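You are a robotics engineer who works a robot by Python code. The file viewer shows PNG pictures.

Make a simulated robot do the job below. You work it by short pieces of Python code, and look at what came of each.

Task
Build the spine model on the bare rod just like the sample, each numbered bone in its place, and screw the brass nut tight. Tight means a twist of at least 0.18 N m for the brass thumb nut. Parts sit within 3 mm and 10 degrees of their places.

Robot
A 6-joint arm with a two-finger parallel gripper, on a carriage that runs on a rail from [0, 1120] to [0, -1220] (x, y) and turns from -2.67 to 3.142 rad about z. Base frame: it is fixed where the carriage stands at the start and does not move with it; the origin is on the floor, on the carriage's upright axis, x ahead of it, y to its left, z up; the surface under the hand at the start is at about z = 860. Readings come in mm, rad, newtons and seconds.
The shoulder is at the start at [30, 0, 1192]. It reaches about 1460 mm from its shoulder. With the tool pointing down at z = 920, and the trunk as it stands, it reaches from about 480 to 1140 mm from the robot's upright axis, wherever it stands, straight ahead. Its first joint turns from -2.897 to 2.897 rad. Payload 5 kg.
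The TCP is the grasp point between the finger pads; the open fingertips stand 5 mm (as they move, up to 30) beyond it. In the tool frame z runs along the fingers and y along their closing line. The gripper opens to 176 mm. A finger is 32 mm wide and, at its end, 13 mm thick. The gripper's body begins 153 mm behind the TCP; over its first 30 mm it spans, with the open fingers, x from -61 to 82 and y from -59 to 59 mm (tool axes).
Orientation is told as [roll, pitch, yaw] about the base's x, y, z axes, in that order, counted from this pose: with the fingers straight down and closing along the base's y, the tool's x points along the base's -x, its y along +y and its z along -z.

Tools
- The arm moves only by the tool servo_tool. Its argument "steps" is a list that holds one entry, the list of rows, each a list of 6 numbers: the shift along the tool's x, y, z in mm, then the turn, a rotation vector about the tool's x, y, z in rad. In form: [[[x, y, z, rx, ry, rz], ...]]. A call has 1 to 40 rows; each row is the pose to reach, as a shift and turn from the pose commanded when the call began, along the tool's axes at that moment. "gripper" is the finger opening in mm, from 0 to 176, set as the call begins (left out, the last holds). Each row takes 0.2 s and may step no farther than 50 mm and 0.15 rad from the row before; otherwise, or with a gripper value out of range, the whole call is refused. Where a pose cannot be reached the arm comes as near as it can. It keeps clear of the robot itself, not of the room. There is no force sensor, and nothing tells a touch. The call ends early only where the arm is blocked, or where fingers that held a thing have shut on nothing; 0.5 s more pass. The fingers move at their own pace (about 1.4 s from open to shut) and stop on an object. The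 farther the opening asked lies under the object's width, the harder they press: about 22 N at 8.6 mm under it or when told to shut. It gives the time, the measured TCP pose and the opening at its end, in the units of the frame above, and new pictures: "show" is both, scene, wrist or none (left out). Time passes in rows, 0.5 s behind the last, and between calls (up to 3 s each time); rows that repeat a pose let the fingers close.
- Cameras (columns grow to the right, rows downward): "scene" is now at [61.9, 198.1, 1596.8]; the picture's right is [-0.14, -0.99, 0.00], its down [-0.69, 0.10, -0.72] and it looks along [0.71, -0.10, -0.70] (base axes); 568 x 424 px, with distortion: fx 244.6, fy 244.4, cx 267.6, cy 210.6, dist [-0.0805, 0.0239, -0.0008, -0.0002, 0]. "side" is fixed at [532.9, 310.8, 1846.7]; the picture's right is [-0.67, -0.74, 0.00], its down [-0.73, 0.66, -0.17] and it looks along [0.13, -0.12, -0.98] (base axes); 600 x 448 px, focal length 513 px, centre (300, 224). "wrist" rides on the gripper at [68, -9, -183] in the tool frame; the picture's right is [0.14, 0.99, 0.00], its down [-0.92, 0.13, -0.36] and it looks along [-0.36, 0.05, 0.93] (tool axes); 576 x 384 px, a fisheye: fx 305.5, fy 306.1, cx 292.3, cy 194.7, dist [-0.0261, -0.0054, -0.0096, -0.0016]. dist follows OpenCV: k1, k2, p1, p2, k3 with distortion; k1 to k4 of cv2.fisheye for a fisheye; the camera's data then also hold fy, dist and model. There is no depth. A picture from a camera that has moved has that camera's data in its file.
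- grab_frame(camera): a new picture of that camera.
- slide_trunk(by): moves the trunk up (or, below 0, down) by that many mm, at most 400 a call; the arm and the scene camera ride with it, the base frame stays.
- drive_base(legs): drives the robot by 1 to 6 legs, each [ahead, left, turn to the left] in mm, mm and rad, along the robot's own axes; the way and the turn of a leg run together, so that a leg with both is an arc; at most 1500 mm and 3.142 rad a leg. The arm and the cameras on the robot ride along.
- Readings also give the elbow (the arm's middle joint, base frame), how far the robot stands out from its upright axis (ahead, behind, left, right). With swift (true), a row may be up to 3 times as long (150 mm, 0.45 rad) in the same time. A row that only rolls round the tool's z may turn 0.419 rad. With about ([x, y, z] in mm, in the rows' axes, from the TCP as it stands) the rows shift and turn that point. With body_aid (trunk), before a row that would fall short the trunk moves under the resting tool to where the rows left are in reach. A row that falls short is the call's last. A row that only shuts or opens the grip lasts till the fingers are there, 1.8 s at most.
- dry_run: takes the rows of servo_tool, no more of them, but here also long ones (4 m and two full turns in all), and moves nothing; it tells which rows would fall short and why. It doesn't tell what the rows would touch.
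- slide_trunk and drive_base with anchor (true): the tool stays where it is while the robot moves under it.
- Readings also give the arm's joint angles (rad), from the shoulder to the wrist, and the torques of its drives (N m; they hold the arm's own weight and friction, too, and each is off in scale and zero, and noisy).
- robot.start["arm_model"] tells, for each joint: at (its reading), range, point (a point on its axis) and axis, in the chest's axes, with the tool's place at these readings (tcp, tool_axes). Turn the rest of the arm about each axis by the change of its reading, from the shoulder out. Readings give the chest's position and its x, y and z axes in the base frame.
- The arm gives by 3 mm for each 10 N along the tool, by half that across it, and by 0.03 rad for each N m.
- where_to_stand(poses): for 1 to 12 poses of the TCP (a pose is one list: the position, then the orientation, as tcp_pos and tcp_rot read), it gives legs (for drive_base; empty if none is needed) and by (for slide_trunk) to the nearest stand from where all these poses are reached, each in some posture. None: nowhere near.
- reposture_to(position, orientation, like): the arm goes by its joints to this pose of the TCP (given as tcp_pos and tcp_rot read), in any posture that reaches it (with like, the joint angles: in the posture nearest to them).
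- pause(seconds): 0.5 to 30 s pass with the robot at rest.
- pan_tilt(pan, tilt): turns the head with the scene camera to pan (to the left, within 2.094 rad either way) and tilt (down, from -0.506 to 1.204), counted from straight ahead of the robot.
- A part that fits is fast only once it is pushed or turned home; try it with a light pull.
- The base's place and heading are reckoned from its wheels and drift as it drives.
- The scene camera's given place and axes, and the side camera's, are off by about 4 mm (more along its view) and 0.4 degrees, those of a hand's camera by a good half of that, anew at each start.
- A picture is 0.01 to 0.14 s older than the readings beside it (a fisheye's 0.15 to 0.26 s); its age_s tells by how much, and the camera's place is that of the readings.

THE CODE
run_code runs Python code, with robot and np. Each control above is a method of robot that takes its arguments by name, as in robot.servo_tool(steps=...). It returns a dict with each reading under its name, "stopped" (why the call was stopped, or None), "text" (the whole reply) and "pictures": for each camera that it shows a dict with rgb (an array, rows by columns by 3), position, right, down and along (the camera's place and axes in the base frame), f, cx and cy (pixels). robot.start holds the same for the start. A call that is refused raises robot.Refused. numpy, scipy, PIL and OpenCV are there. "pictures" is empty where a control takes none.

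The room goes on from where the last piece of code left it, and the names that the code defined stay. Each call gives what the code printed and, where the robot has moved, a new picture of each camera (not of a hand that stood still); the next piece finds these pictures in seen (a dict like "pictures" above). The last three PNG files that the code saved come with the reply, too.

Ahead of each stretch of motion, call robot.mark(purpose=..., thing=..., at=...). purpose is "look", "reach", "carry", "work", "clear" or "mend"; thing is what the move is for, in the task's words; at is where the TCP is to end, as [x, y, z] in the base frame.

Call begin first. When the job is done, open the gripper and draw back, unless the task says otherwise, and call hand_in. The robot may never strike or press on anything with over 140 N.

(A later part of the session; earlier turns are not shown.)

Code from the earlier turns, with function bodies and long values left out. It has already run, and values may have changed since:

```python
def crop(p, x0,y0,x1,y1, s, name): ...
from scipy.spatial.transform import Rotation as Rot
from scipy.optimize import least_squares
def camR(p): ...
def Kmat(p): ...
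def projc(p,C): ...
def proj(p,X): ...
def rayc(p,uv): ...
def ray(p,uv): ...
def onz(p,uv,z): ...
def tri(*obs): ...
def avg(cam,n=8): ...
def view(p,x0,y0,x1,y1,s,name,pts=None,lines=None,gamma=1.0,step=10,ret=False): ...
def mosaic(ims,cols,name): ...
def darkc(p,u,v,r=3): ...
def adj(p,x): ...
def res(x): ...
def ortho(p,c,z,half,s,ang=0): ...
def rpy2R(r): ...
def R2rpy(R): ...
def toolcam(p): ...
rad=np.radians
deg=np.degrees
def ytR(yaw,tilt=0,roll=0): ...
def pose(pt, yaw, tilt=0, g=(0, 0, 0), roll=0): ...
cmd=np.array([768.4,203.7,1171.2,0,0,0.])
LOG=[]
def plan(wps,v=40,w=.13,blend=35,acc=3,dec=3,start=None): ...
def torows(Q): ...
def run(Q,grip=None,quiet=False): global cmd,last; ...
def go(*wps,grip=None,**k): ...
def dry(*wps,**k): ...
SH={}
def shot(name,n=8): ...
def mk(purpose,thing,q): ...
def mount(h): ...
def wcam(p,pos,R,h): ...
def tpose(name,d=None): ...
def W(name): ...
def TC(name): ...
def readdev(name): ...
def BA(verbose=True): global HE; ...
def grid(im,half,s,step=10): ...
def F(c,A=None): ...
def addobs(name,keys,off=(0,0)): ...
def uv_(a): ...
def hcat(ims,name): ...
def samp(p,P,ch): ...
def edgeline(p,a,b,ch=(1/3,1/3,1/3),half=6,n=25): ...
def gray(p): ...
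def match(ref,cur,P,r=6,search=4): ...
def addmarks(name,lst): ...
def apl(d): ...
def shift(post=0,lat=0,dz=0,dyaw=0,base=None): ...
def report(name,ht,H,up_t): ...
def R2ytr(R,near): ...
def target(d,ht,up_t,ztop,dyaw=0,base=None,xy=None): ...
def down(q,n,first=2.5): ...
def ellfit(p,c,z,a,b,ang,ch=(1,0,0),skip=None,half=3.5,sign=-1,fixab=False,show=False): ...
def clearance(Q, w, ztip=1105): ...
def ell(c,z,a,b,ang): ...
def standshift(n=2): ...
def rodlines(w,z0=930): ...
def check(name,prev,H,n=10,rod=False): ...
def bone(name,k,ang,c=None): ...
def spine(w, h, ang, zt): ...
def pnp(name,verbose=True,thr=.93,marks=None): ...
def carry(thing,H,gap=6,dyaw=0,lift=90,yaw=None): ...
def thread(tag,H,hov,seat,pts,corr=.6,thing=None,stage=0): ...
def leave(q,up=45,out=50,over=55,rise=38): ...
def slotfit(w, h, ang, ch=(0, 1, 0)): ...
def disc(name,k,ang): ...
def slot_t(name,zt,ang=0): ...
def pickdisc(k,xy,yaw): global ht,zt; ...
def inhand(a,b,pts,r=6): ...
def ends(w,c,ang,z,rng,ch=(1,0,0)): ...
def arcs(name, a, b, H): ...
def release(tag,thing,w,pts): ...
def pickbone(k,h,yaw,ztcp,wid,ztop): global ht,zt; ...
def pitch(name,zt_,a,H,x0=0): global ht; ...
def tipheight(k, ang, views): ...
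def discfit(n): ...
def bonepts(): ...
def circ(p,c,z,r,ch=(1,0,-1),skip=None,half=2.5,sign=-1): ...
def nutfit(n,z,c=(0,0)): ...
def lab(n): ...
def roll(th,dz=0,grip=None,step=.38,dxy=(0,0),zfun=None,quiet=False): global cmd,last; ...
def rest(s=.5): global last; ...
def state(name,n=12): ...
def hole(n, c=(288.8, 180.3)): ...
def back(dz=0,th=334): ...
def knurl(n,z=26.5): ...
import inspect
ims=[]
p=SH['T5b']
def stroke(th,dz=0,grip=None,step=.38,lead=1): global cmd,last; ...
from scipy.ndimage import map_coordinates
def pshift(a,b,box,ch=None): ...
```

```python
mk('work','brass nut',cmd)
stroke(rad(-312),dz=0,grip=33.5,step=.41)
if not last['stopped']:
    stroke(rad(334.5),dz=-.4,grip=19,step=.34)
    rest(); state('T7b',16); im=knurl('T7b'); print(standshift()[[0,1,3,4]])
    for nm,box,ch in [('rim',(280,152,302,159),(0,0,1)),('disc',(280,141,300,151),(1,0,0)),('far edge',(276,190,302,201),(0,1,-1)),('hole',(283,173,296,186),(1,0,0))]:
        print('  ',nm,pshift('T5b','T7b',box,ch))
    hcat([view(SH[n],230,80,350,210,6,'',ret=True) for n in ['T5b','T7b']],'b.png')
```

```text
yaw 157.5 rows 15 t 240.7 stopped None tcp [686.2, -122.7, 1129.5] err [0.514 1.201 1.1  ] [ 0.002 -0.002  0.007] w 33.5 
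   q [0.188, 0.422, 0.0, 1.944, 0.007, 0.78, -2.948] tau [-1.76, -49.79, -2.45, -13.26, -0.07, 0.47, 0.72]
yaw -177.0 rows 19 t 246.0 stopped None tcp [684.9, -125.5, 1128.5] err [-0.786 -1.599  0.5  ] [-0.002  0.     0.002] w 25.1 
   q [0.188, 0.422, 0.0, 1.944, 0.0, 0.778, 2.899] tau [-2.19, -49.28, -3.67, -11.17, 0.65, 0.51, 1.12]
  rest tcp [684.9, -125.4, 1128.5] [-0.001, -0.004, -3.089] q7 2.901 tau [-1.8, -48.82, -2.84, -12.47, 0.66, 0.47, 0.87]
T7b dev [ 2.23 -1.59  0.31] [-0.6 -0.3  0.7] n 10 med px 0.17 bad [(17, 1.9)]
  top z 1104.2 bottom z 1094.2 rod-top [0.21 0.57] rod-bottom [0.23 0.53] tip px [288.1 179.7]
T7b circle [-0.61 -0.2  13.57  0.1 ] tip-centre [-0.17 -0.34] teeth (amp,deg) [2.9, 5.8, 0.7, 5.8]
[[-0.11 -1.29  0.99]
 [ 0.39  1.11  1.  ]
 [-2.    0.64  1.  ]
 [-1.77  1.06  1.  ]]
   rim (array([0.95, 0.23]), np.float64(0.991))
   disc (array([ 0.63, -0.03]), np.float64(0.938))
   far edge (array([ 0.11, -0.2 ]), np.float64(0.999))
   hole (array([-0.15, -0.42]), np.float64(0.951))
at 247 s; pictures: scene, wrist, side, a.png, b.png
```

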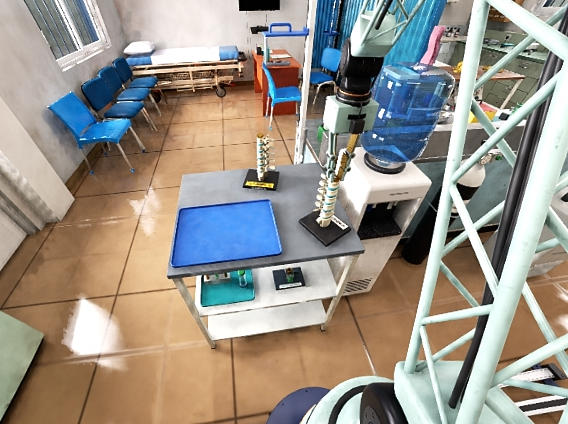

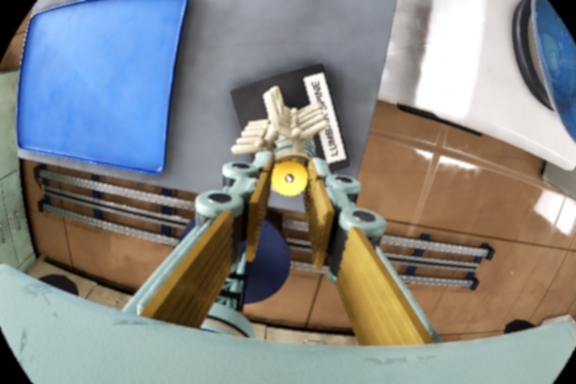

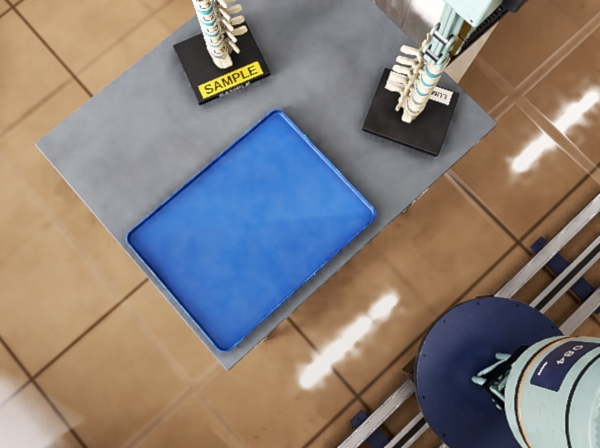

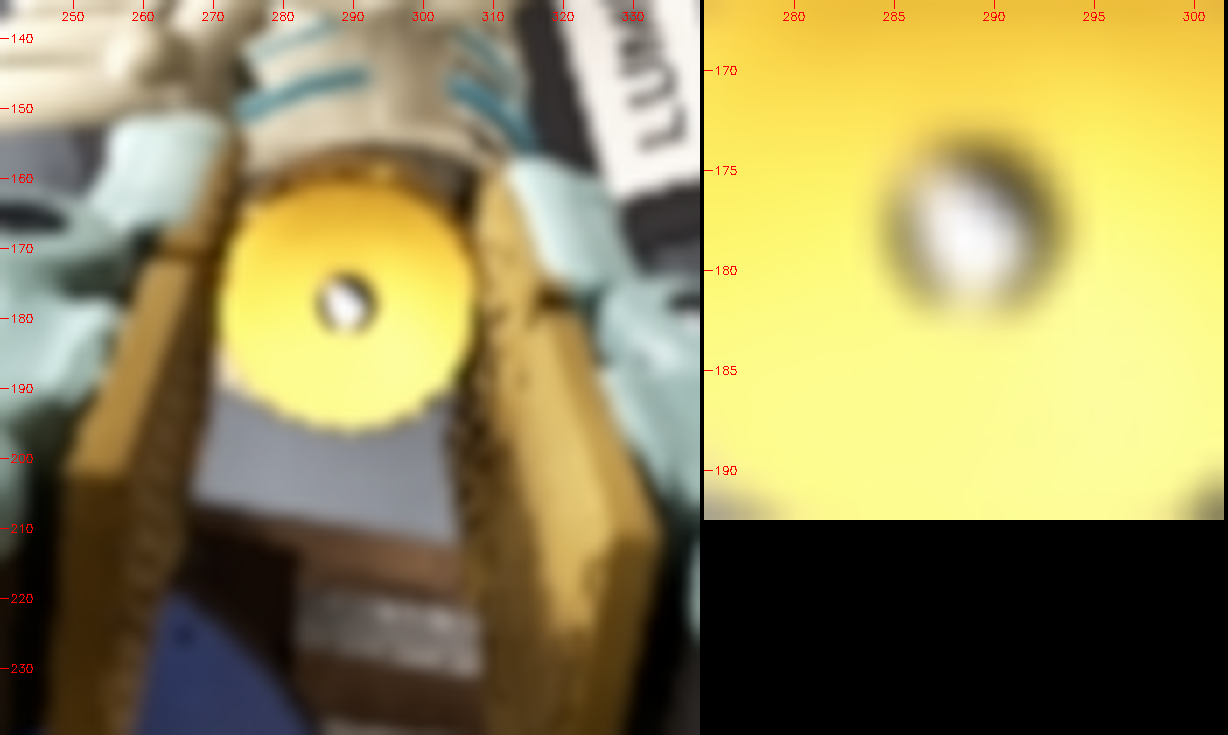

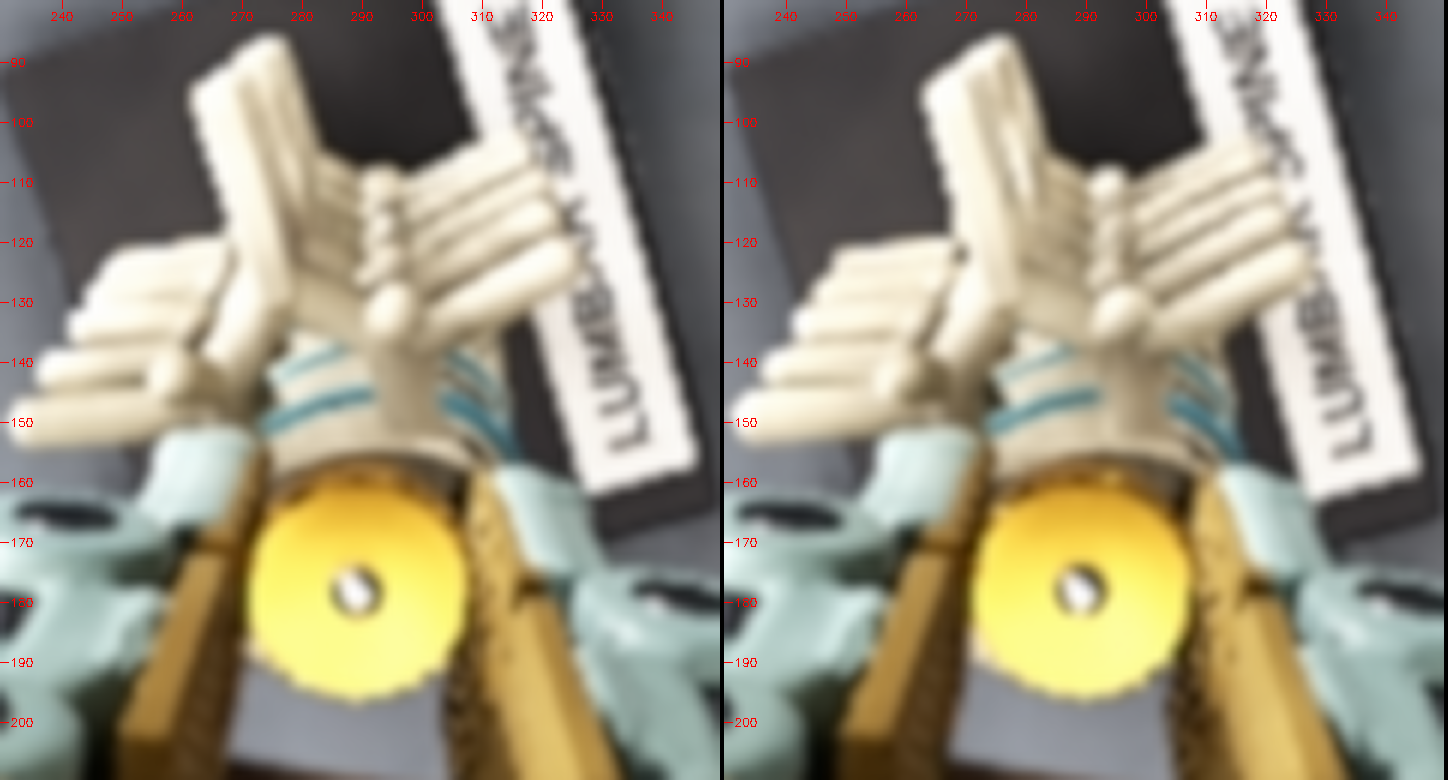

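```python
t7=[(r['joint torques'][6],r['joint angles'][6],r['width'],r['time']) for c,r in LOG if abs(c[4])<.05 and r['width']>30]
print('free baseline',np.mean([a[0] for a in t7]),np.std([a[0] for a in t7]),len(t7))
print([a for a in t7 if a[1]>2])
T=[]
for i in range(4):
    last=robot.pause(seconds=.5); T.append(last['joint torques']); print(last['time'],last['tcp_rot'],last['width'],last['joint torques'])
print(np.mean(T,0))
```

```text
free baseline 0.7167415730337079 0.12366841567565993 89
[(0.83, 2.084, 72.2, 39.1), (0.72, 2.222, 60.1, 97.4), (0.52, 2.22, 60.1, 98.7), (0.65, 2.22, 47.7, 99.5), (0.84, 2.906, 33.4, 196.3), (0.7, 2.894, 33.5, 209.9), (0.57, 2.112, 33.5, 211.2), (0.7, 2.902, 33.8, 216.5)]
247.1 [-0.001, -0.004, -3.089] 25.1 [-2.34, -49.32, -2.89, -14.08, 0.59, 0.54, 0.82]
247.6 [-0.001, -0.004, -3.089] 25.1 [-3.93, -48.78, -3.06, -14.07, 0.66, 0.39, 1.07]
248.1 [0.0, -0.003, -3.09] 25.1 [-3.41, -48.14, -1.11, -13.36, 0.71, 0.56, 1.04]
248.6 [0.0, -0.003, -3.09] 25.1 [-2.77, -47.59, -2.77, -13.89, 0.77, 0.56, 0.93]
[ -3.112 -48.458  -2.458 -13.85    0.682   0.513   0.965]
at 249 s; pictures: scene, wrist, side
```

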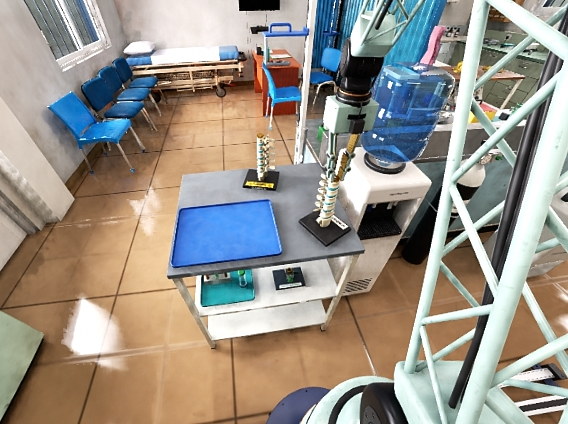

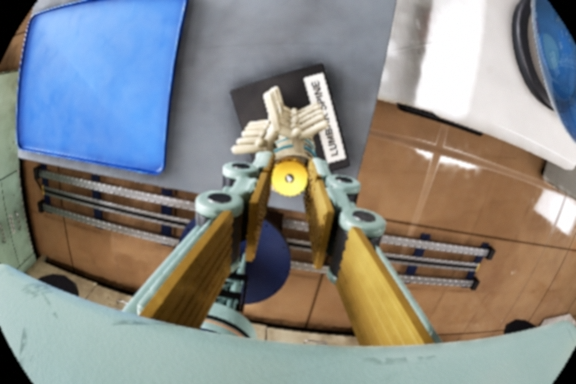

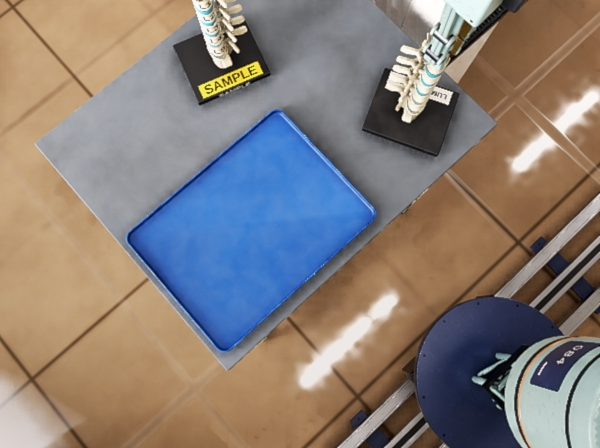

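```python
mk('work','brass nut',shift(0,0,-2))
stroke(rad(-44),dz=-2,grip=33.5,step=.3)
if not last['stopped']:
    stroke(rad(11),dz=0,grip=19,step=.07)
    rest(); state('T8b',16); im=knurl('T8b'); print(standshift()[[0,1,3,4]])
    hcat([view(SH[n],230,80,370,210,5,'',ret=True) for n in ['T4a','T8b']],'b.png')
```

```text
yaw -133.0 rows 4 t 250.3 stopped None tcp [686.3, -123.3, 1125.5] err [ 0.614  0.601 -0.5  ] [ 0.002 -0.     0.002] w 33.6 
   q [0.188, 0.426, 0.0, 1.946, 0.003, 0.775, 2.128] tau [-0.57, -48.89, -3.7, -13.49, 0.0, 0.57, 0.64]
yaw -144.0 rows 5 t 252.0 stopped None tcp [687.2, -125.2, 1125.6] err [ 1.514 -1.299 -0.4  ] [ 0.006 -0.003  0.005] w 26.7 
   q [0.19, 0.426, 0.0, 1.944, 0.009, 0.777, 2.313] tau [-1.17, -48.47, -2.45, -11.87, 0.21, 1.13, 0.72]
  rest tcp [687.2, -125.2, 1125.6] [-0.006, 0.0, -2.51] q7 2.314 tau [-2.18, -48.33, -1.74, -13.34, 0.47, 1.93, 1.04]
T8b dev [ 1.45 -1.61  0.7 ] [4.9 0.8 1.8] n 7 med px 0.3 bad []
  top z 1102.6 bottom z 1092.6 rod-top [1.13 0.81] rod-bottom [1.13 0.72] tip px [288.2 178.7]
T8b circle [-2.47 -0.23 13.58  0.16] tip-centre [-0.02 -0.27] teeth (amp,deg) [1.9, 9.1, 1.6, 7.7]
[[-0.12 -1.32  0.99]
 [ 0.62  1.22  1.  ]
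 [-1.98  0.64  1.  ]
 [-1.81  1.06  1.  ]]
at 252 s; pictures: scene, wrist, side, a.png, b.png
```

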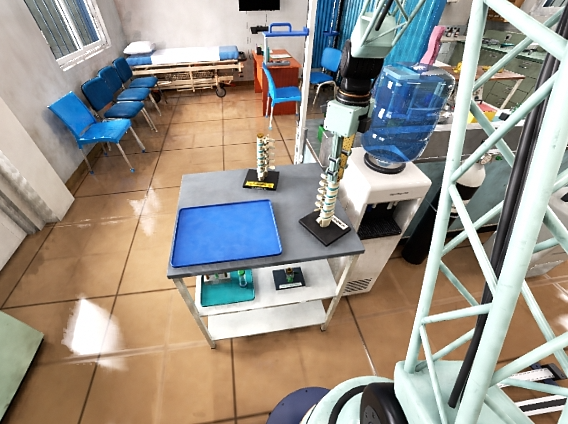

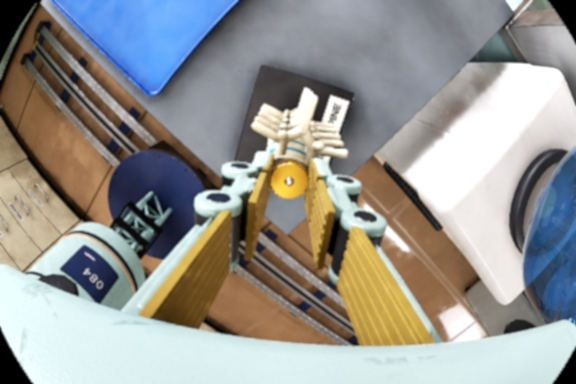

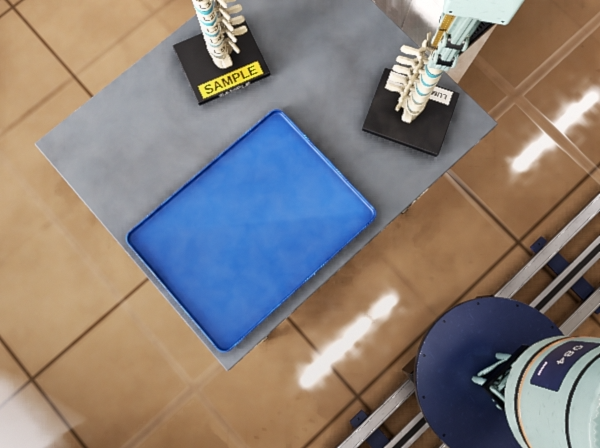

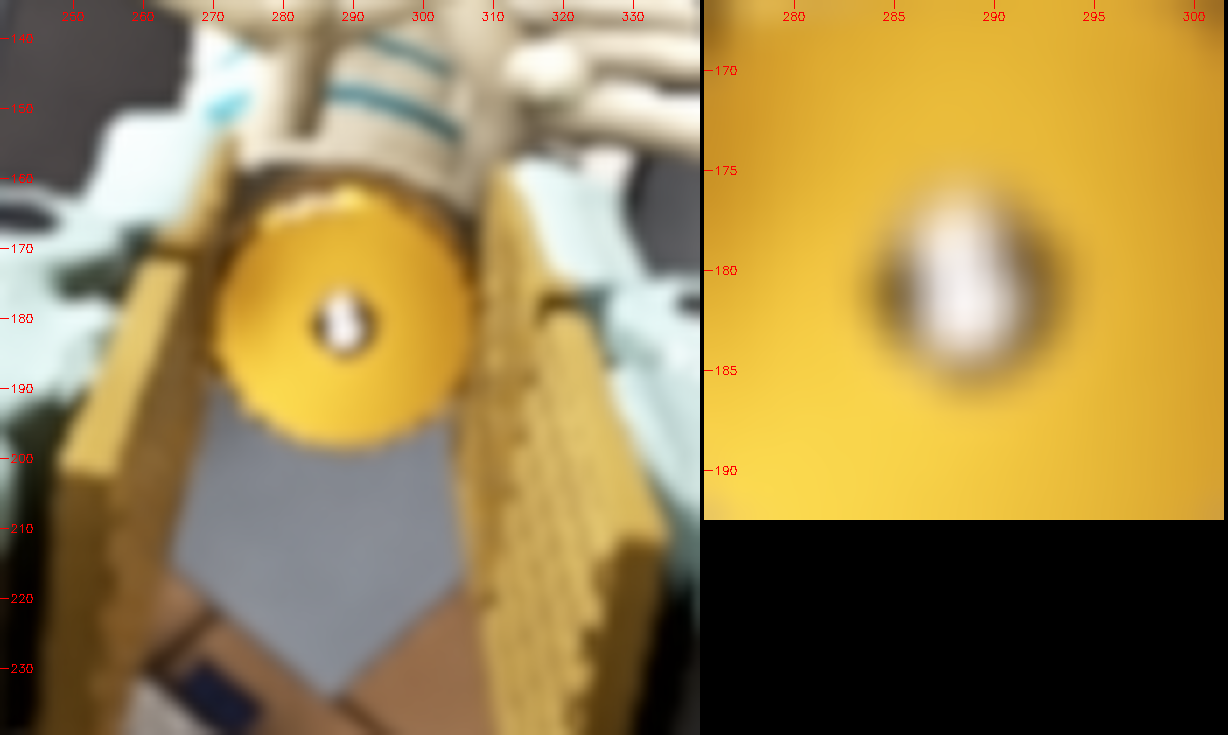

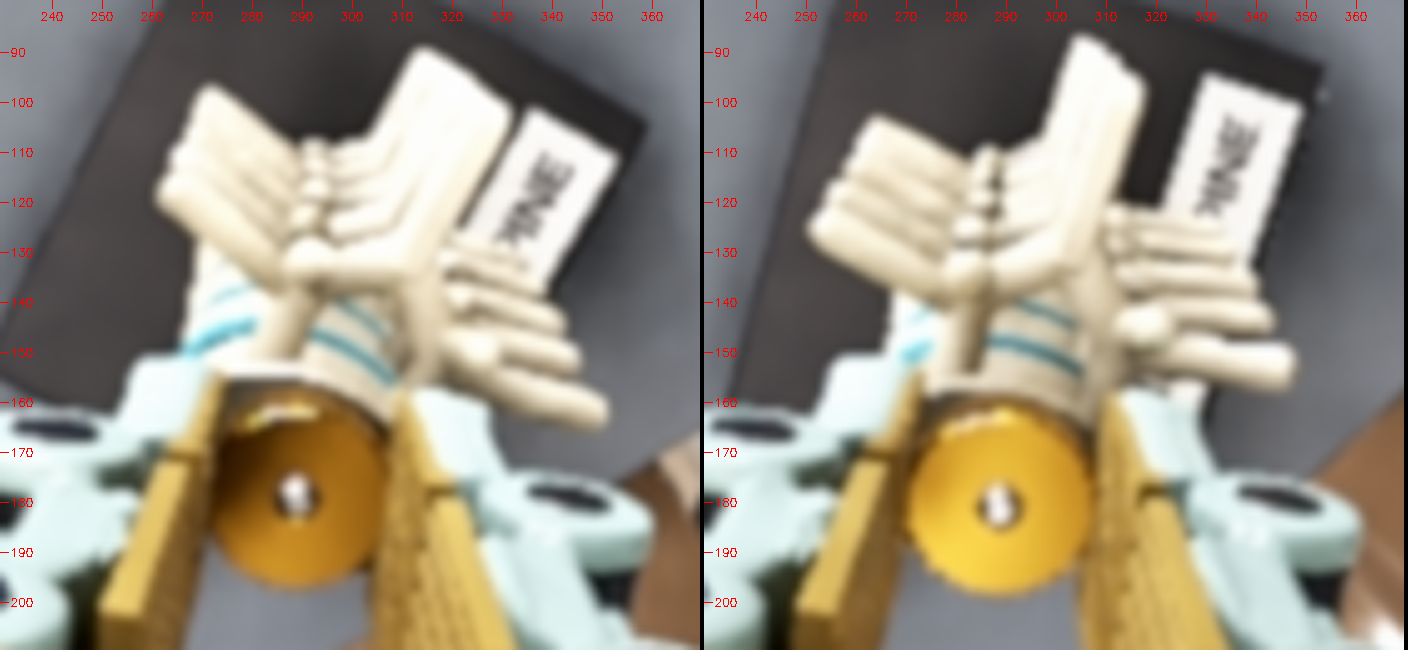

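```python
mk('work','brass nut',cmd)
stroke(rad(-13.5),dz=0,grip=31,step=.2)
if not last['stopped']:
    stroke(rad(9),dz=0,grip=14,step=.05)
    T=[last['joint torques']]
    for i in range(3):
        last=robot.pause(seconds=.5); T.append(last['joint torques']); print(last['time'],last['tcp_rot'],last['width'],last['joint torques'])
    print(np.mean(T,0))
    state('T9b',16); im=knurl('T9b'); print(standshift()[[0,1,3,4]])
    hcat([view(SH[n],230,80,370,210,5,'',ret=True) for n in ['T8b','T9b']],'b.png')
```

```text
yaw -130.5 rows 3 t 254.1 stopped None tcp [686.5, -122.9, 1125.4] err [ 0.814  1.001 -0.6  ] [0.003 0.    0.003] w 31.0 
   q [0.188, 0.426, 0.0, 1.946, 0.007, 0.775, 2.08] tau [0.73, -48.58, -2.59, -14.5, 0.05, 0.48, 1.04]
yaw -139.5 rows 5 t 255.9 stopped None tcp [686.4, -124.8, 1126.0] err [ 0.714 -0.899  0.   ] [ 0.002 -0.002  0.016] w 25.4 
   q [0.19, 0.426, 0.0, 1.946, 0.005, 0.771, 2.225] tau [0.07, -49.65, -2.4, -12.59, 0.35, 1.75, 1.12]
256.5 [-0.005, 0.002, -2.421] 25.4 [-0.34, -48.56, -2.35, -12.23, 0.26, 1.97, 1.29]
257.0 [-0.003, 0.0, -2.423] 25.4 [-1.23, -48.61, -2.16, -12.61, 0.16, 1.56, 1.25]
257.5 [-0.003, 0.0, -2.425] 25.4 [0.42, -47.83, -2.8, -11.25, 0.17, 1.73, 1.15]
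[ -0.27  -48.662  -2.428 -12.17    0.235   1.752   1.203]
T9b dev [ 0.61 -0.96  0.16] [ 1.2 -1.1  8.7] n 4 med px 0.27 bad [(17, 0.6)]
  top z 1102.1 bottom z 1092.1 rod-top [1.57 0.06] rod-bottom [1.58 0.01] tip px [289.6 178.7]
T9b circle [-1.51 -0.27 14.27  0.31] tip-centre [-0.76 -0.09] teeth (amp,deg) [0.4, 5.4, 0.2, 11.6]
[[-0.08 -1.36  0.99]
 [ 0.56  1.19  1.  ]
 [-1.88  0.7   1.  ]
 [-1.79  1.17  1.  ]]
at 257 s; pictures: scene, wrist, side, a.png, b.png
```

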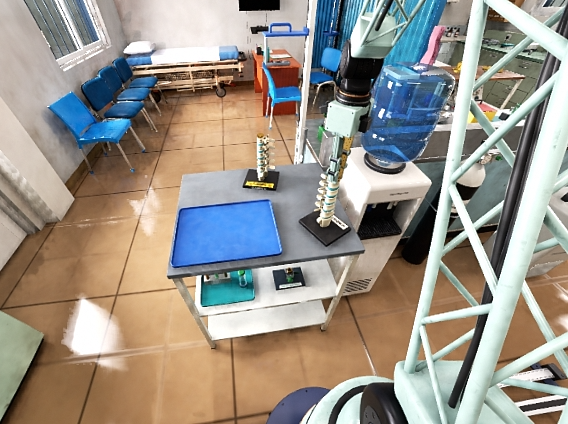

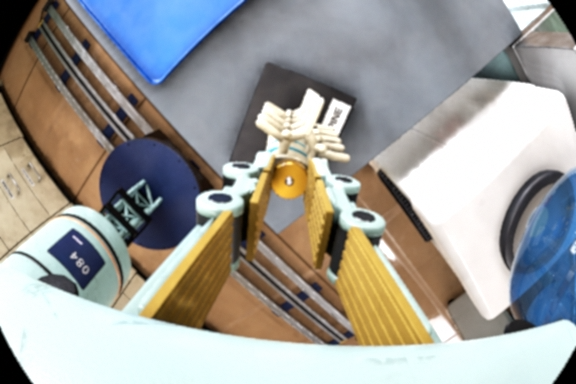

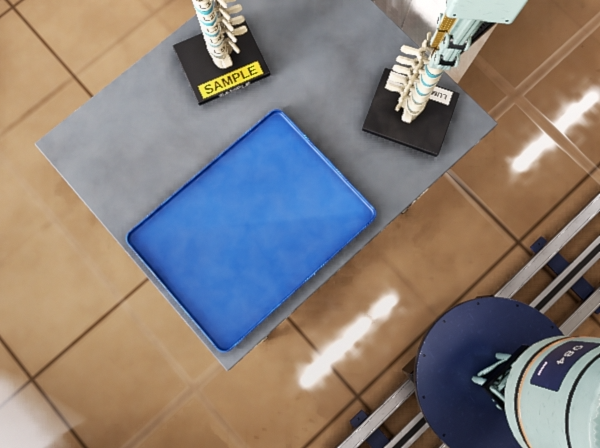

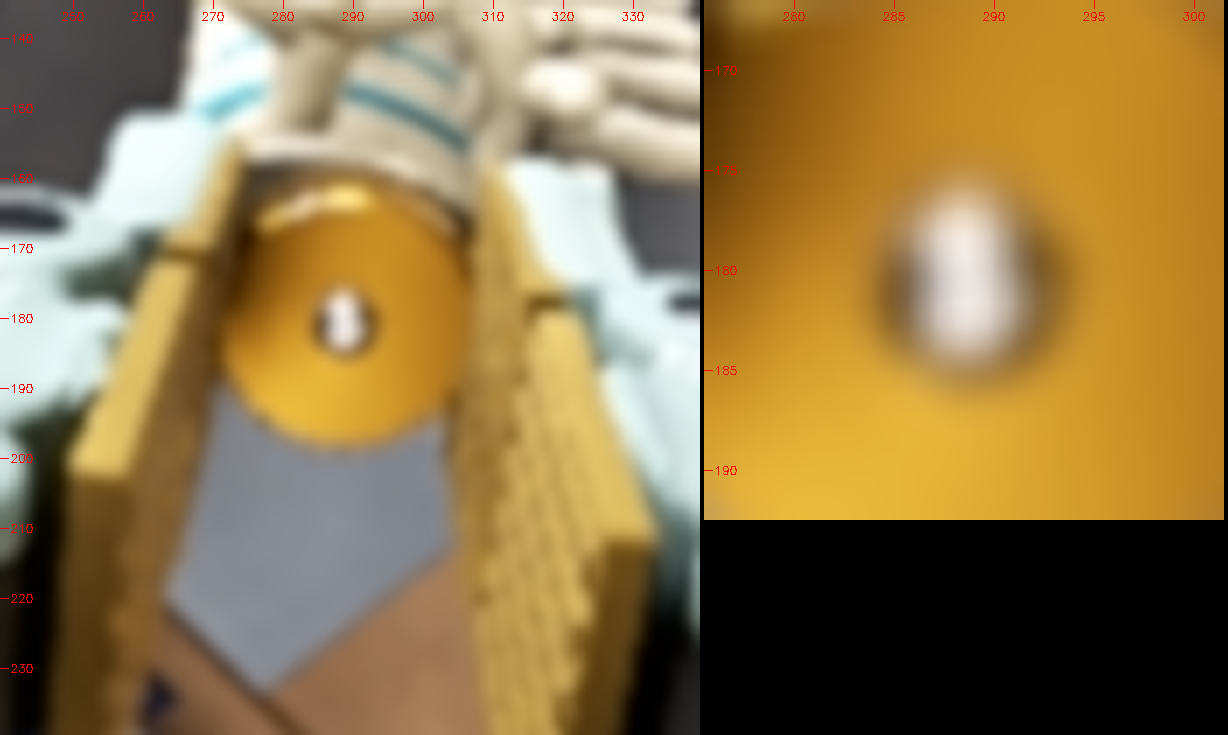

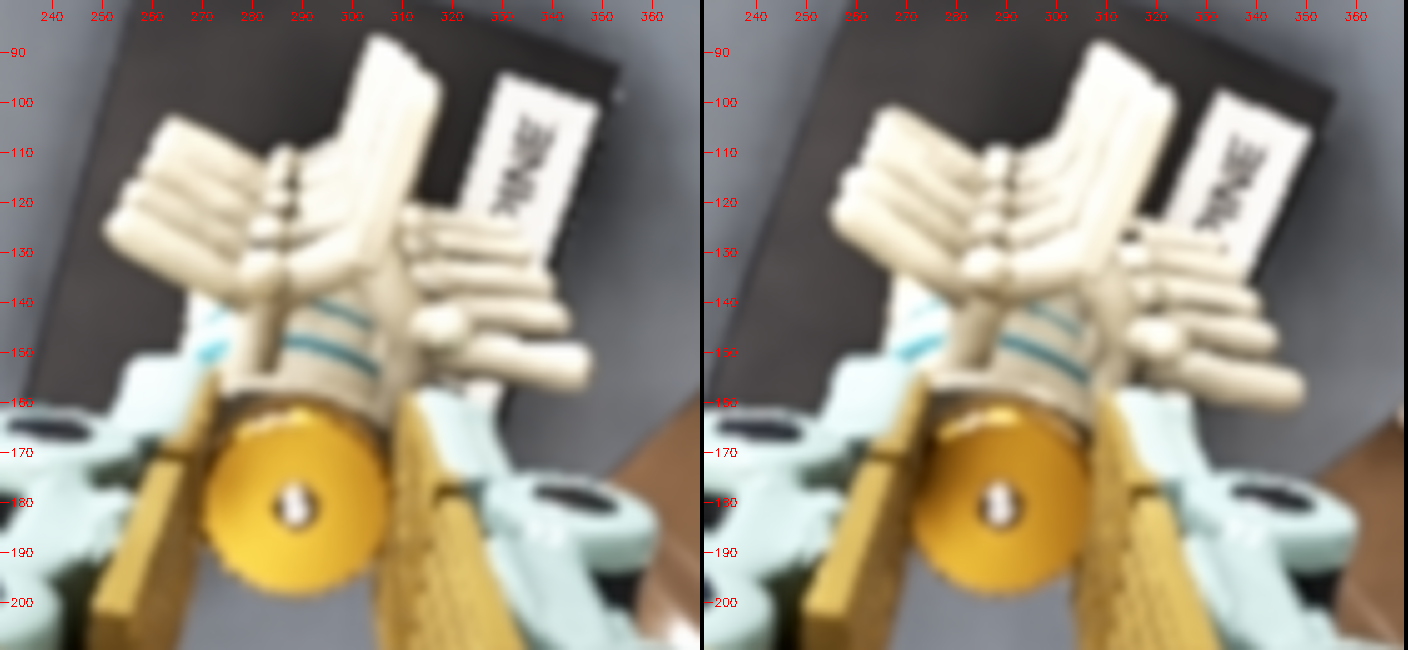

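```python
q1=shift(0,0,55); q2=shift(0,0,135); q2[0]-=45
Q=plan(q1,q2) if 'wps' in inspect.getsource(plan).split('\n')[0] and '*' in inspect.getsource(plan).split('\n')[0] else plan([q1,q2])
Q=[cmd.copy()]+list(Q)
print(np.array(Q).round(2))
assert all(np.linalg.norm(q[:2]-cmd[:2])<2 for q in Q if q[2]<cmd[2]+20) and all(q[2]>=cmd[2]-.01 for q in Q)
mk('clear','brass nut',q2)
run(Q,grip=42)
```

```text
[[ 685.69 -123.9  1126.     -2.43   -0.      0.  ]
 [ 685.69 -123.9  1133.71   -2.43   -0.      0.  ]
 [ 685.69 -123.9  1152.44   -2.43   -0.      0.  ]
 [ 681.36 -123.9  1181.76   -2.43   -0.      0.  ]
 [ 668.24 -123.9  1212.02   -2.43   -0.      0.  ]
 [ 653.65 -123.9  1237.95   -2.43   -0.      0.  ]
 [ 644.47 -123.9  1254.28   -2.43   -0.      0.  ]
 [ 640.69 -123.9  1261.     -2.43   -0.      0.  ]]
rows 8 t 260.0 stopped None tcp [641.5, -124.9, 1262.0] err [ 0.814 -0.999  1.   ] [-0.    -0.007  0.002] w 42.3 
   q [0.202, 0.248, 0.0, 1.894, 0.005, 0.997, 2.227] tau [-1.4, -41.62, -3.2, -16.55, 0.13, 0.33, 0.79]
at 260 s; pictures: scene, wrist, side
```

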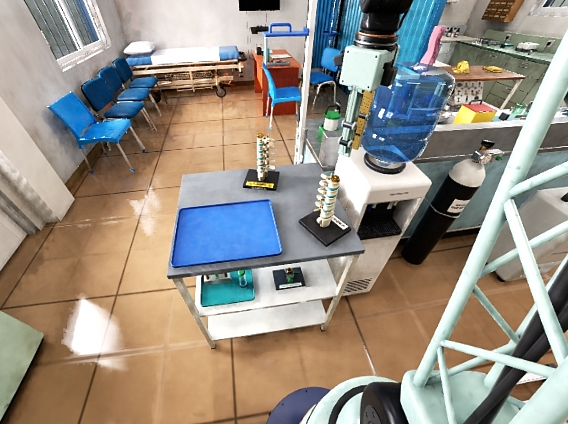

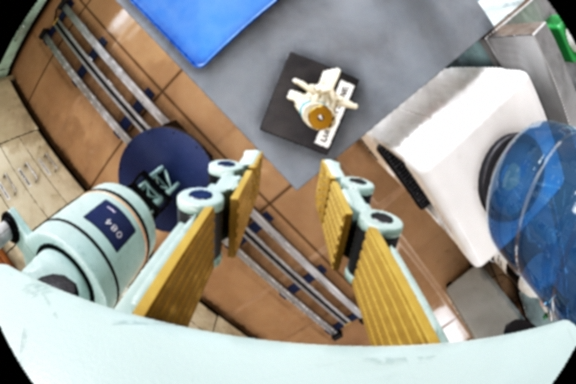

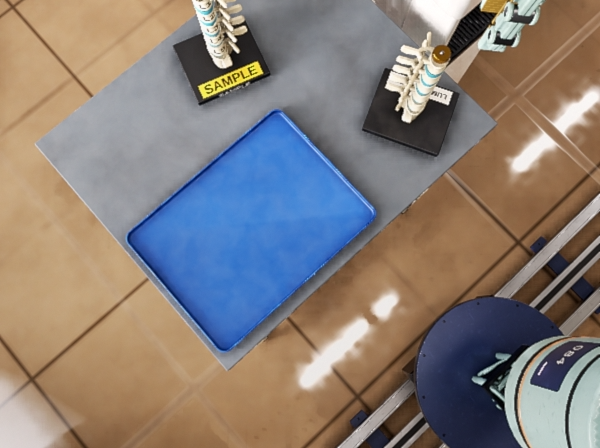

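```python
S=avg('side',16); C=avg('scene',16); Wf=shot('END',16)
hcat([view(S,350,20,470,165,6,'',ret=True),view(S,165,0,285,115,6,'',ret=True)],'a.png')
hcat([view(C,292,165,358,252,10,'',ret=True),view(C,236,125,288,196,12,'',ret=True)],'b.png')
hcat([view(Wf,255,45,370,155,8,'',ret=True)],'c.png')
print(standshift()[[0,1,3,4]])
```

```text
[[ 0.02 -1.42  0.99]
 [ 0.29  1.13  1.  ]
 [-1.87  0.72  1.  ]
 [-1.78  1.16  1.  ]]
at 260 s; pictures: a.png, b.png, c.png
```

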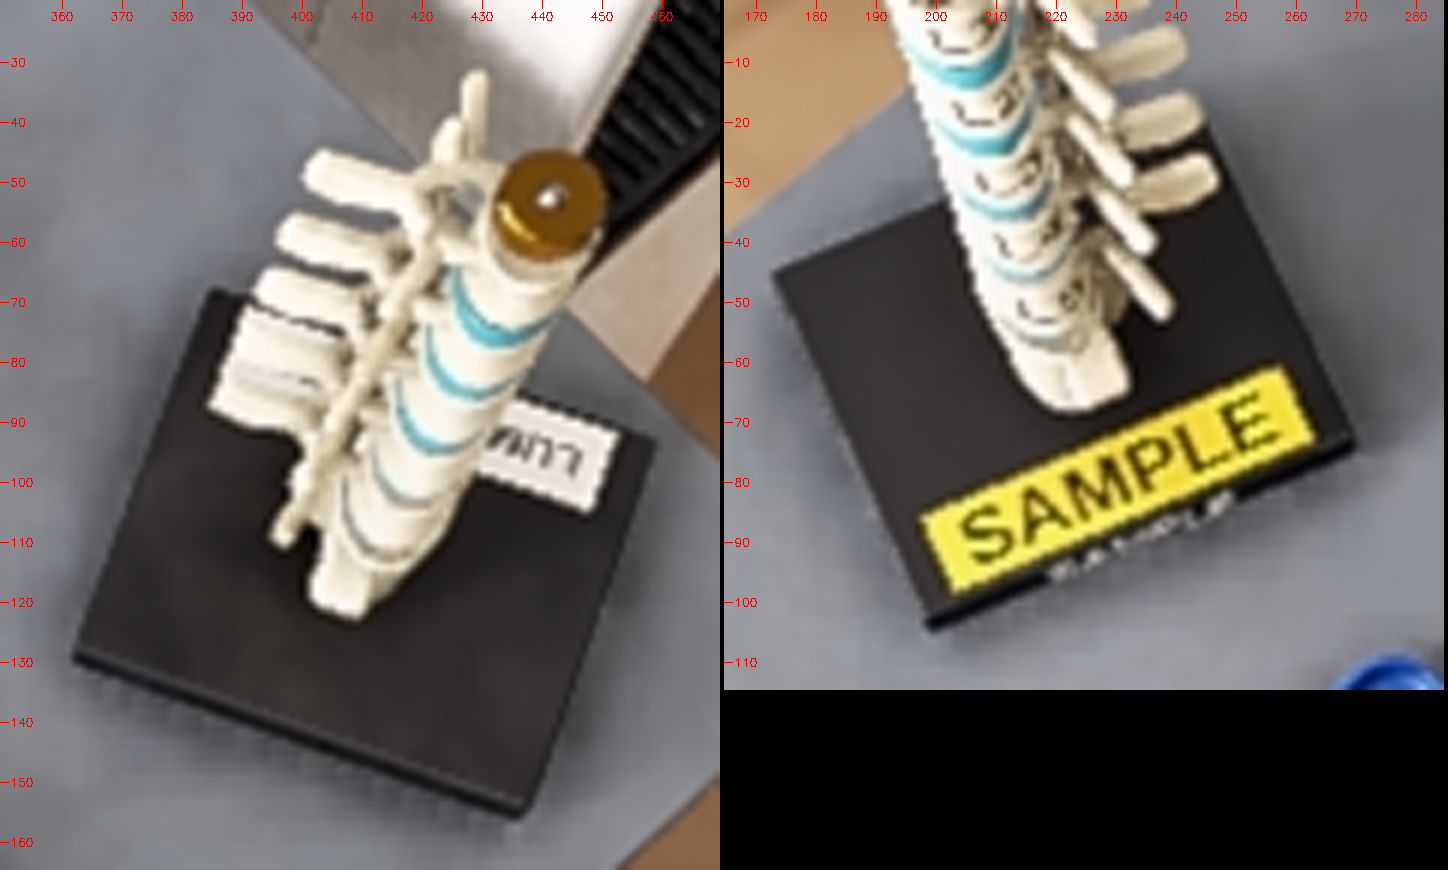

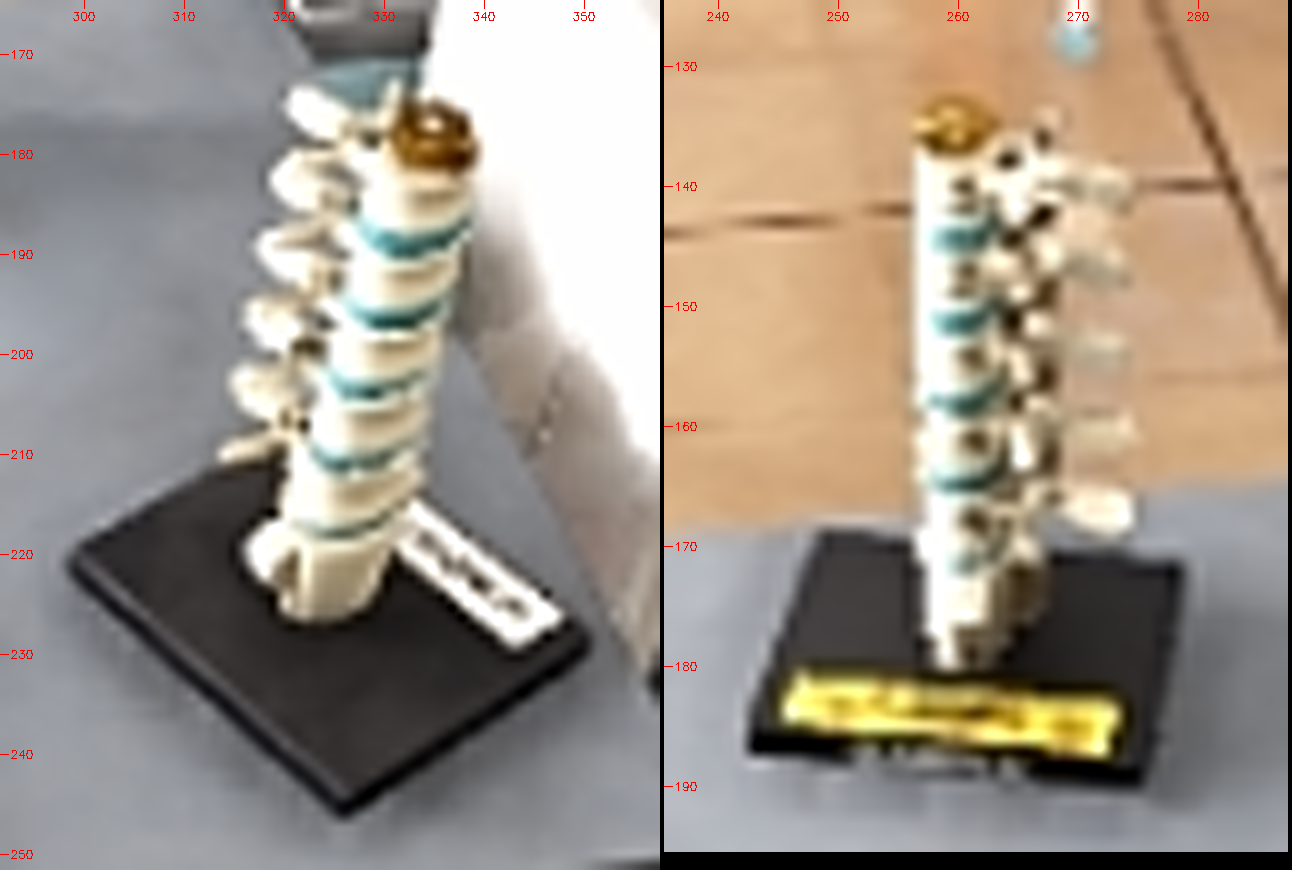

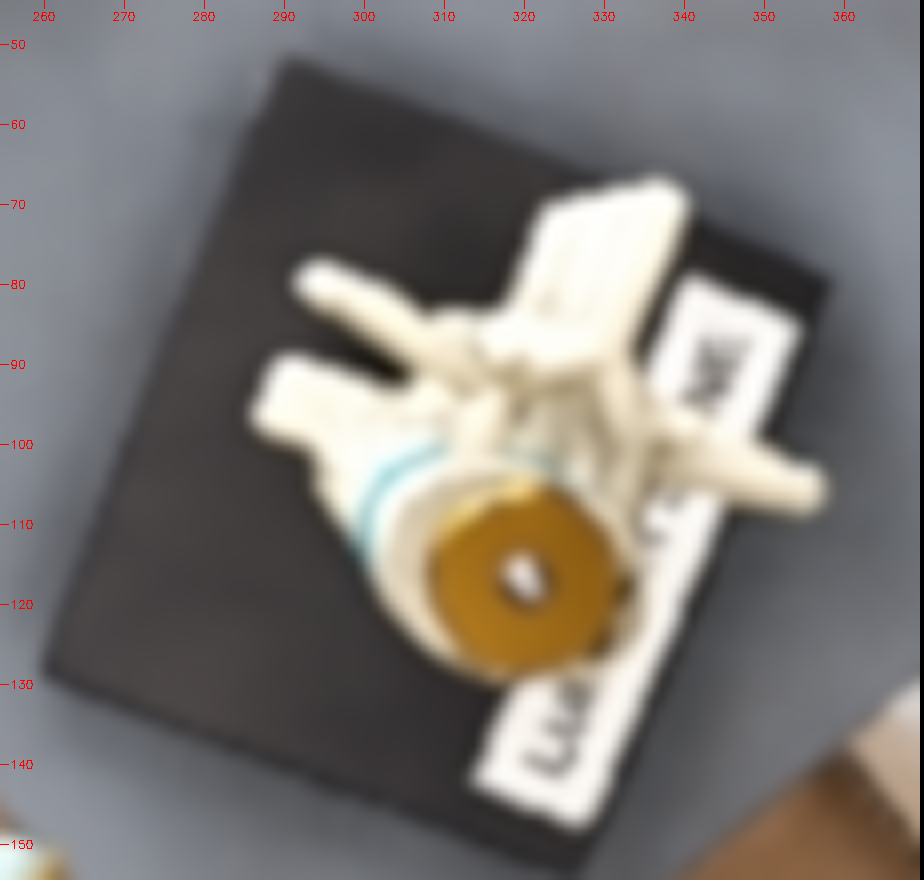

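Request:
hand_in()

```text
Handed in.
```

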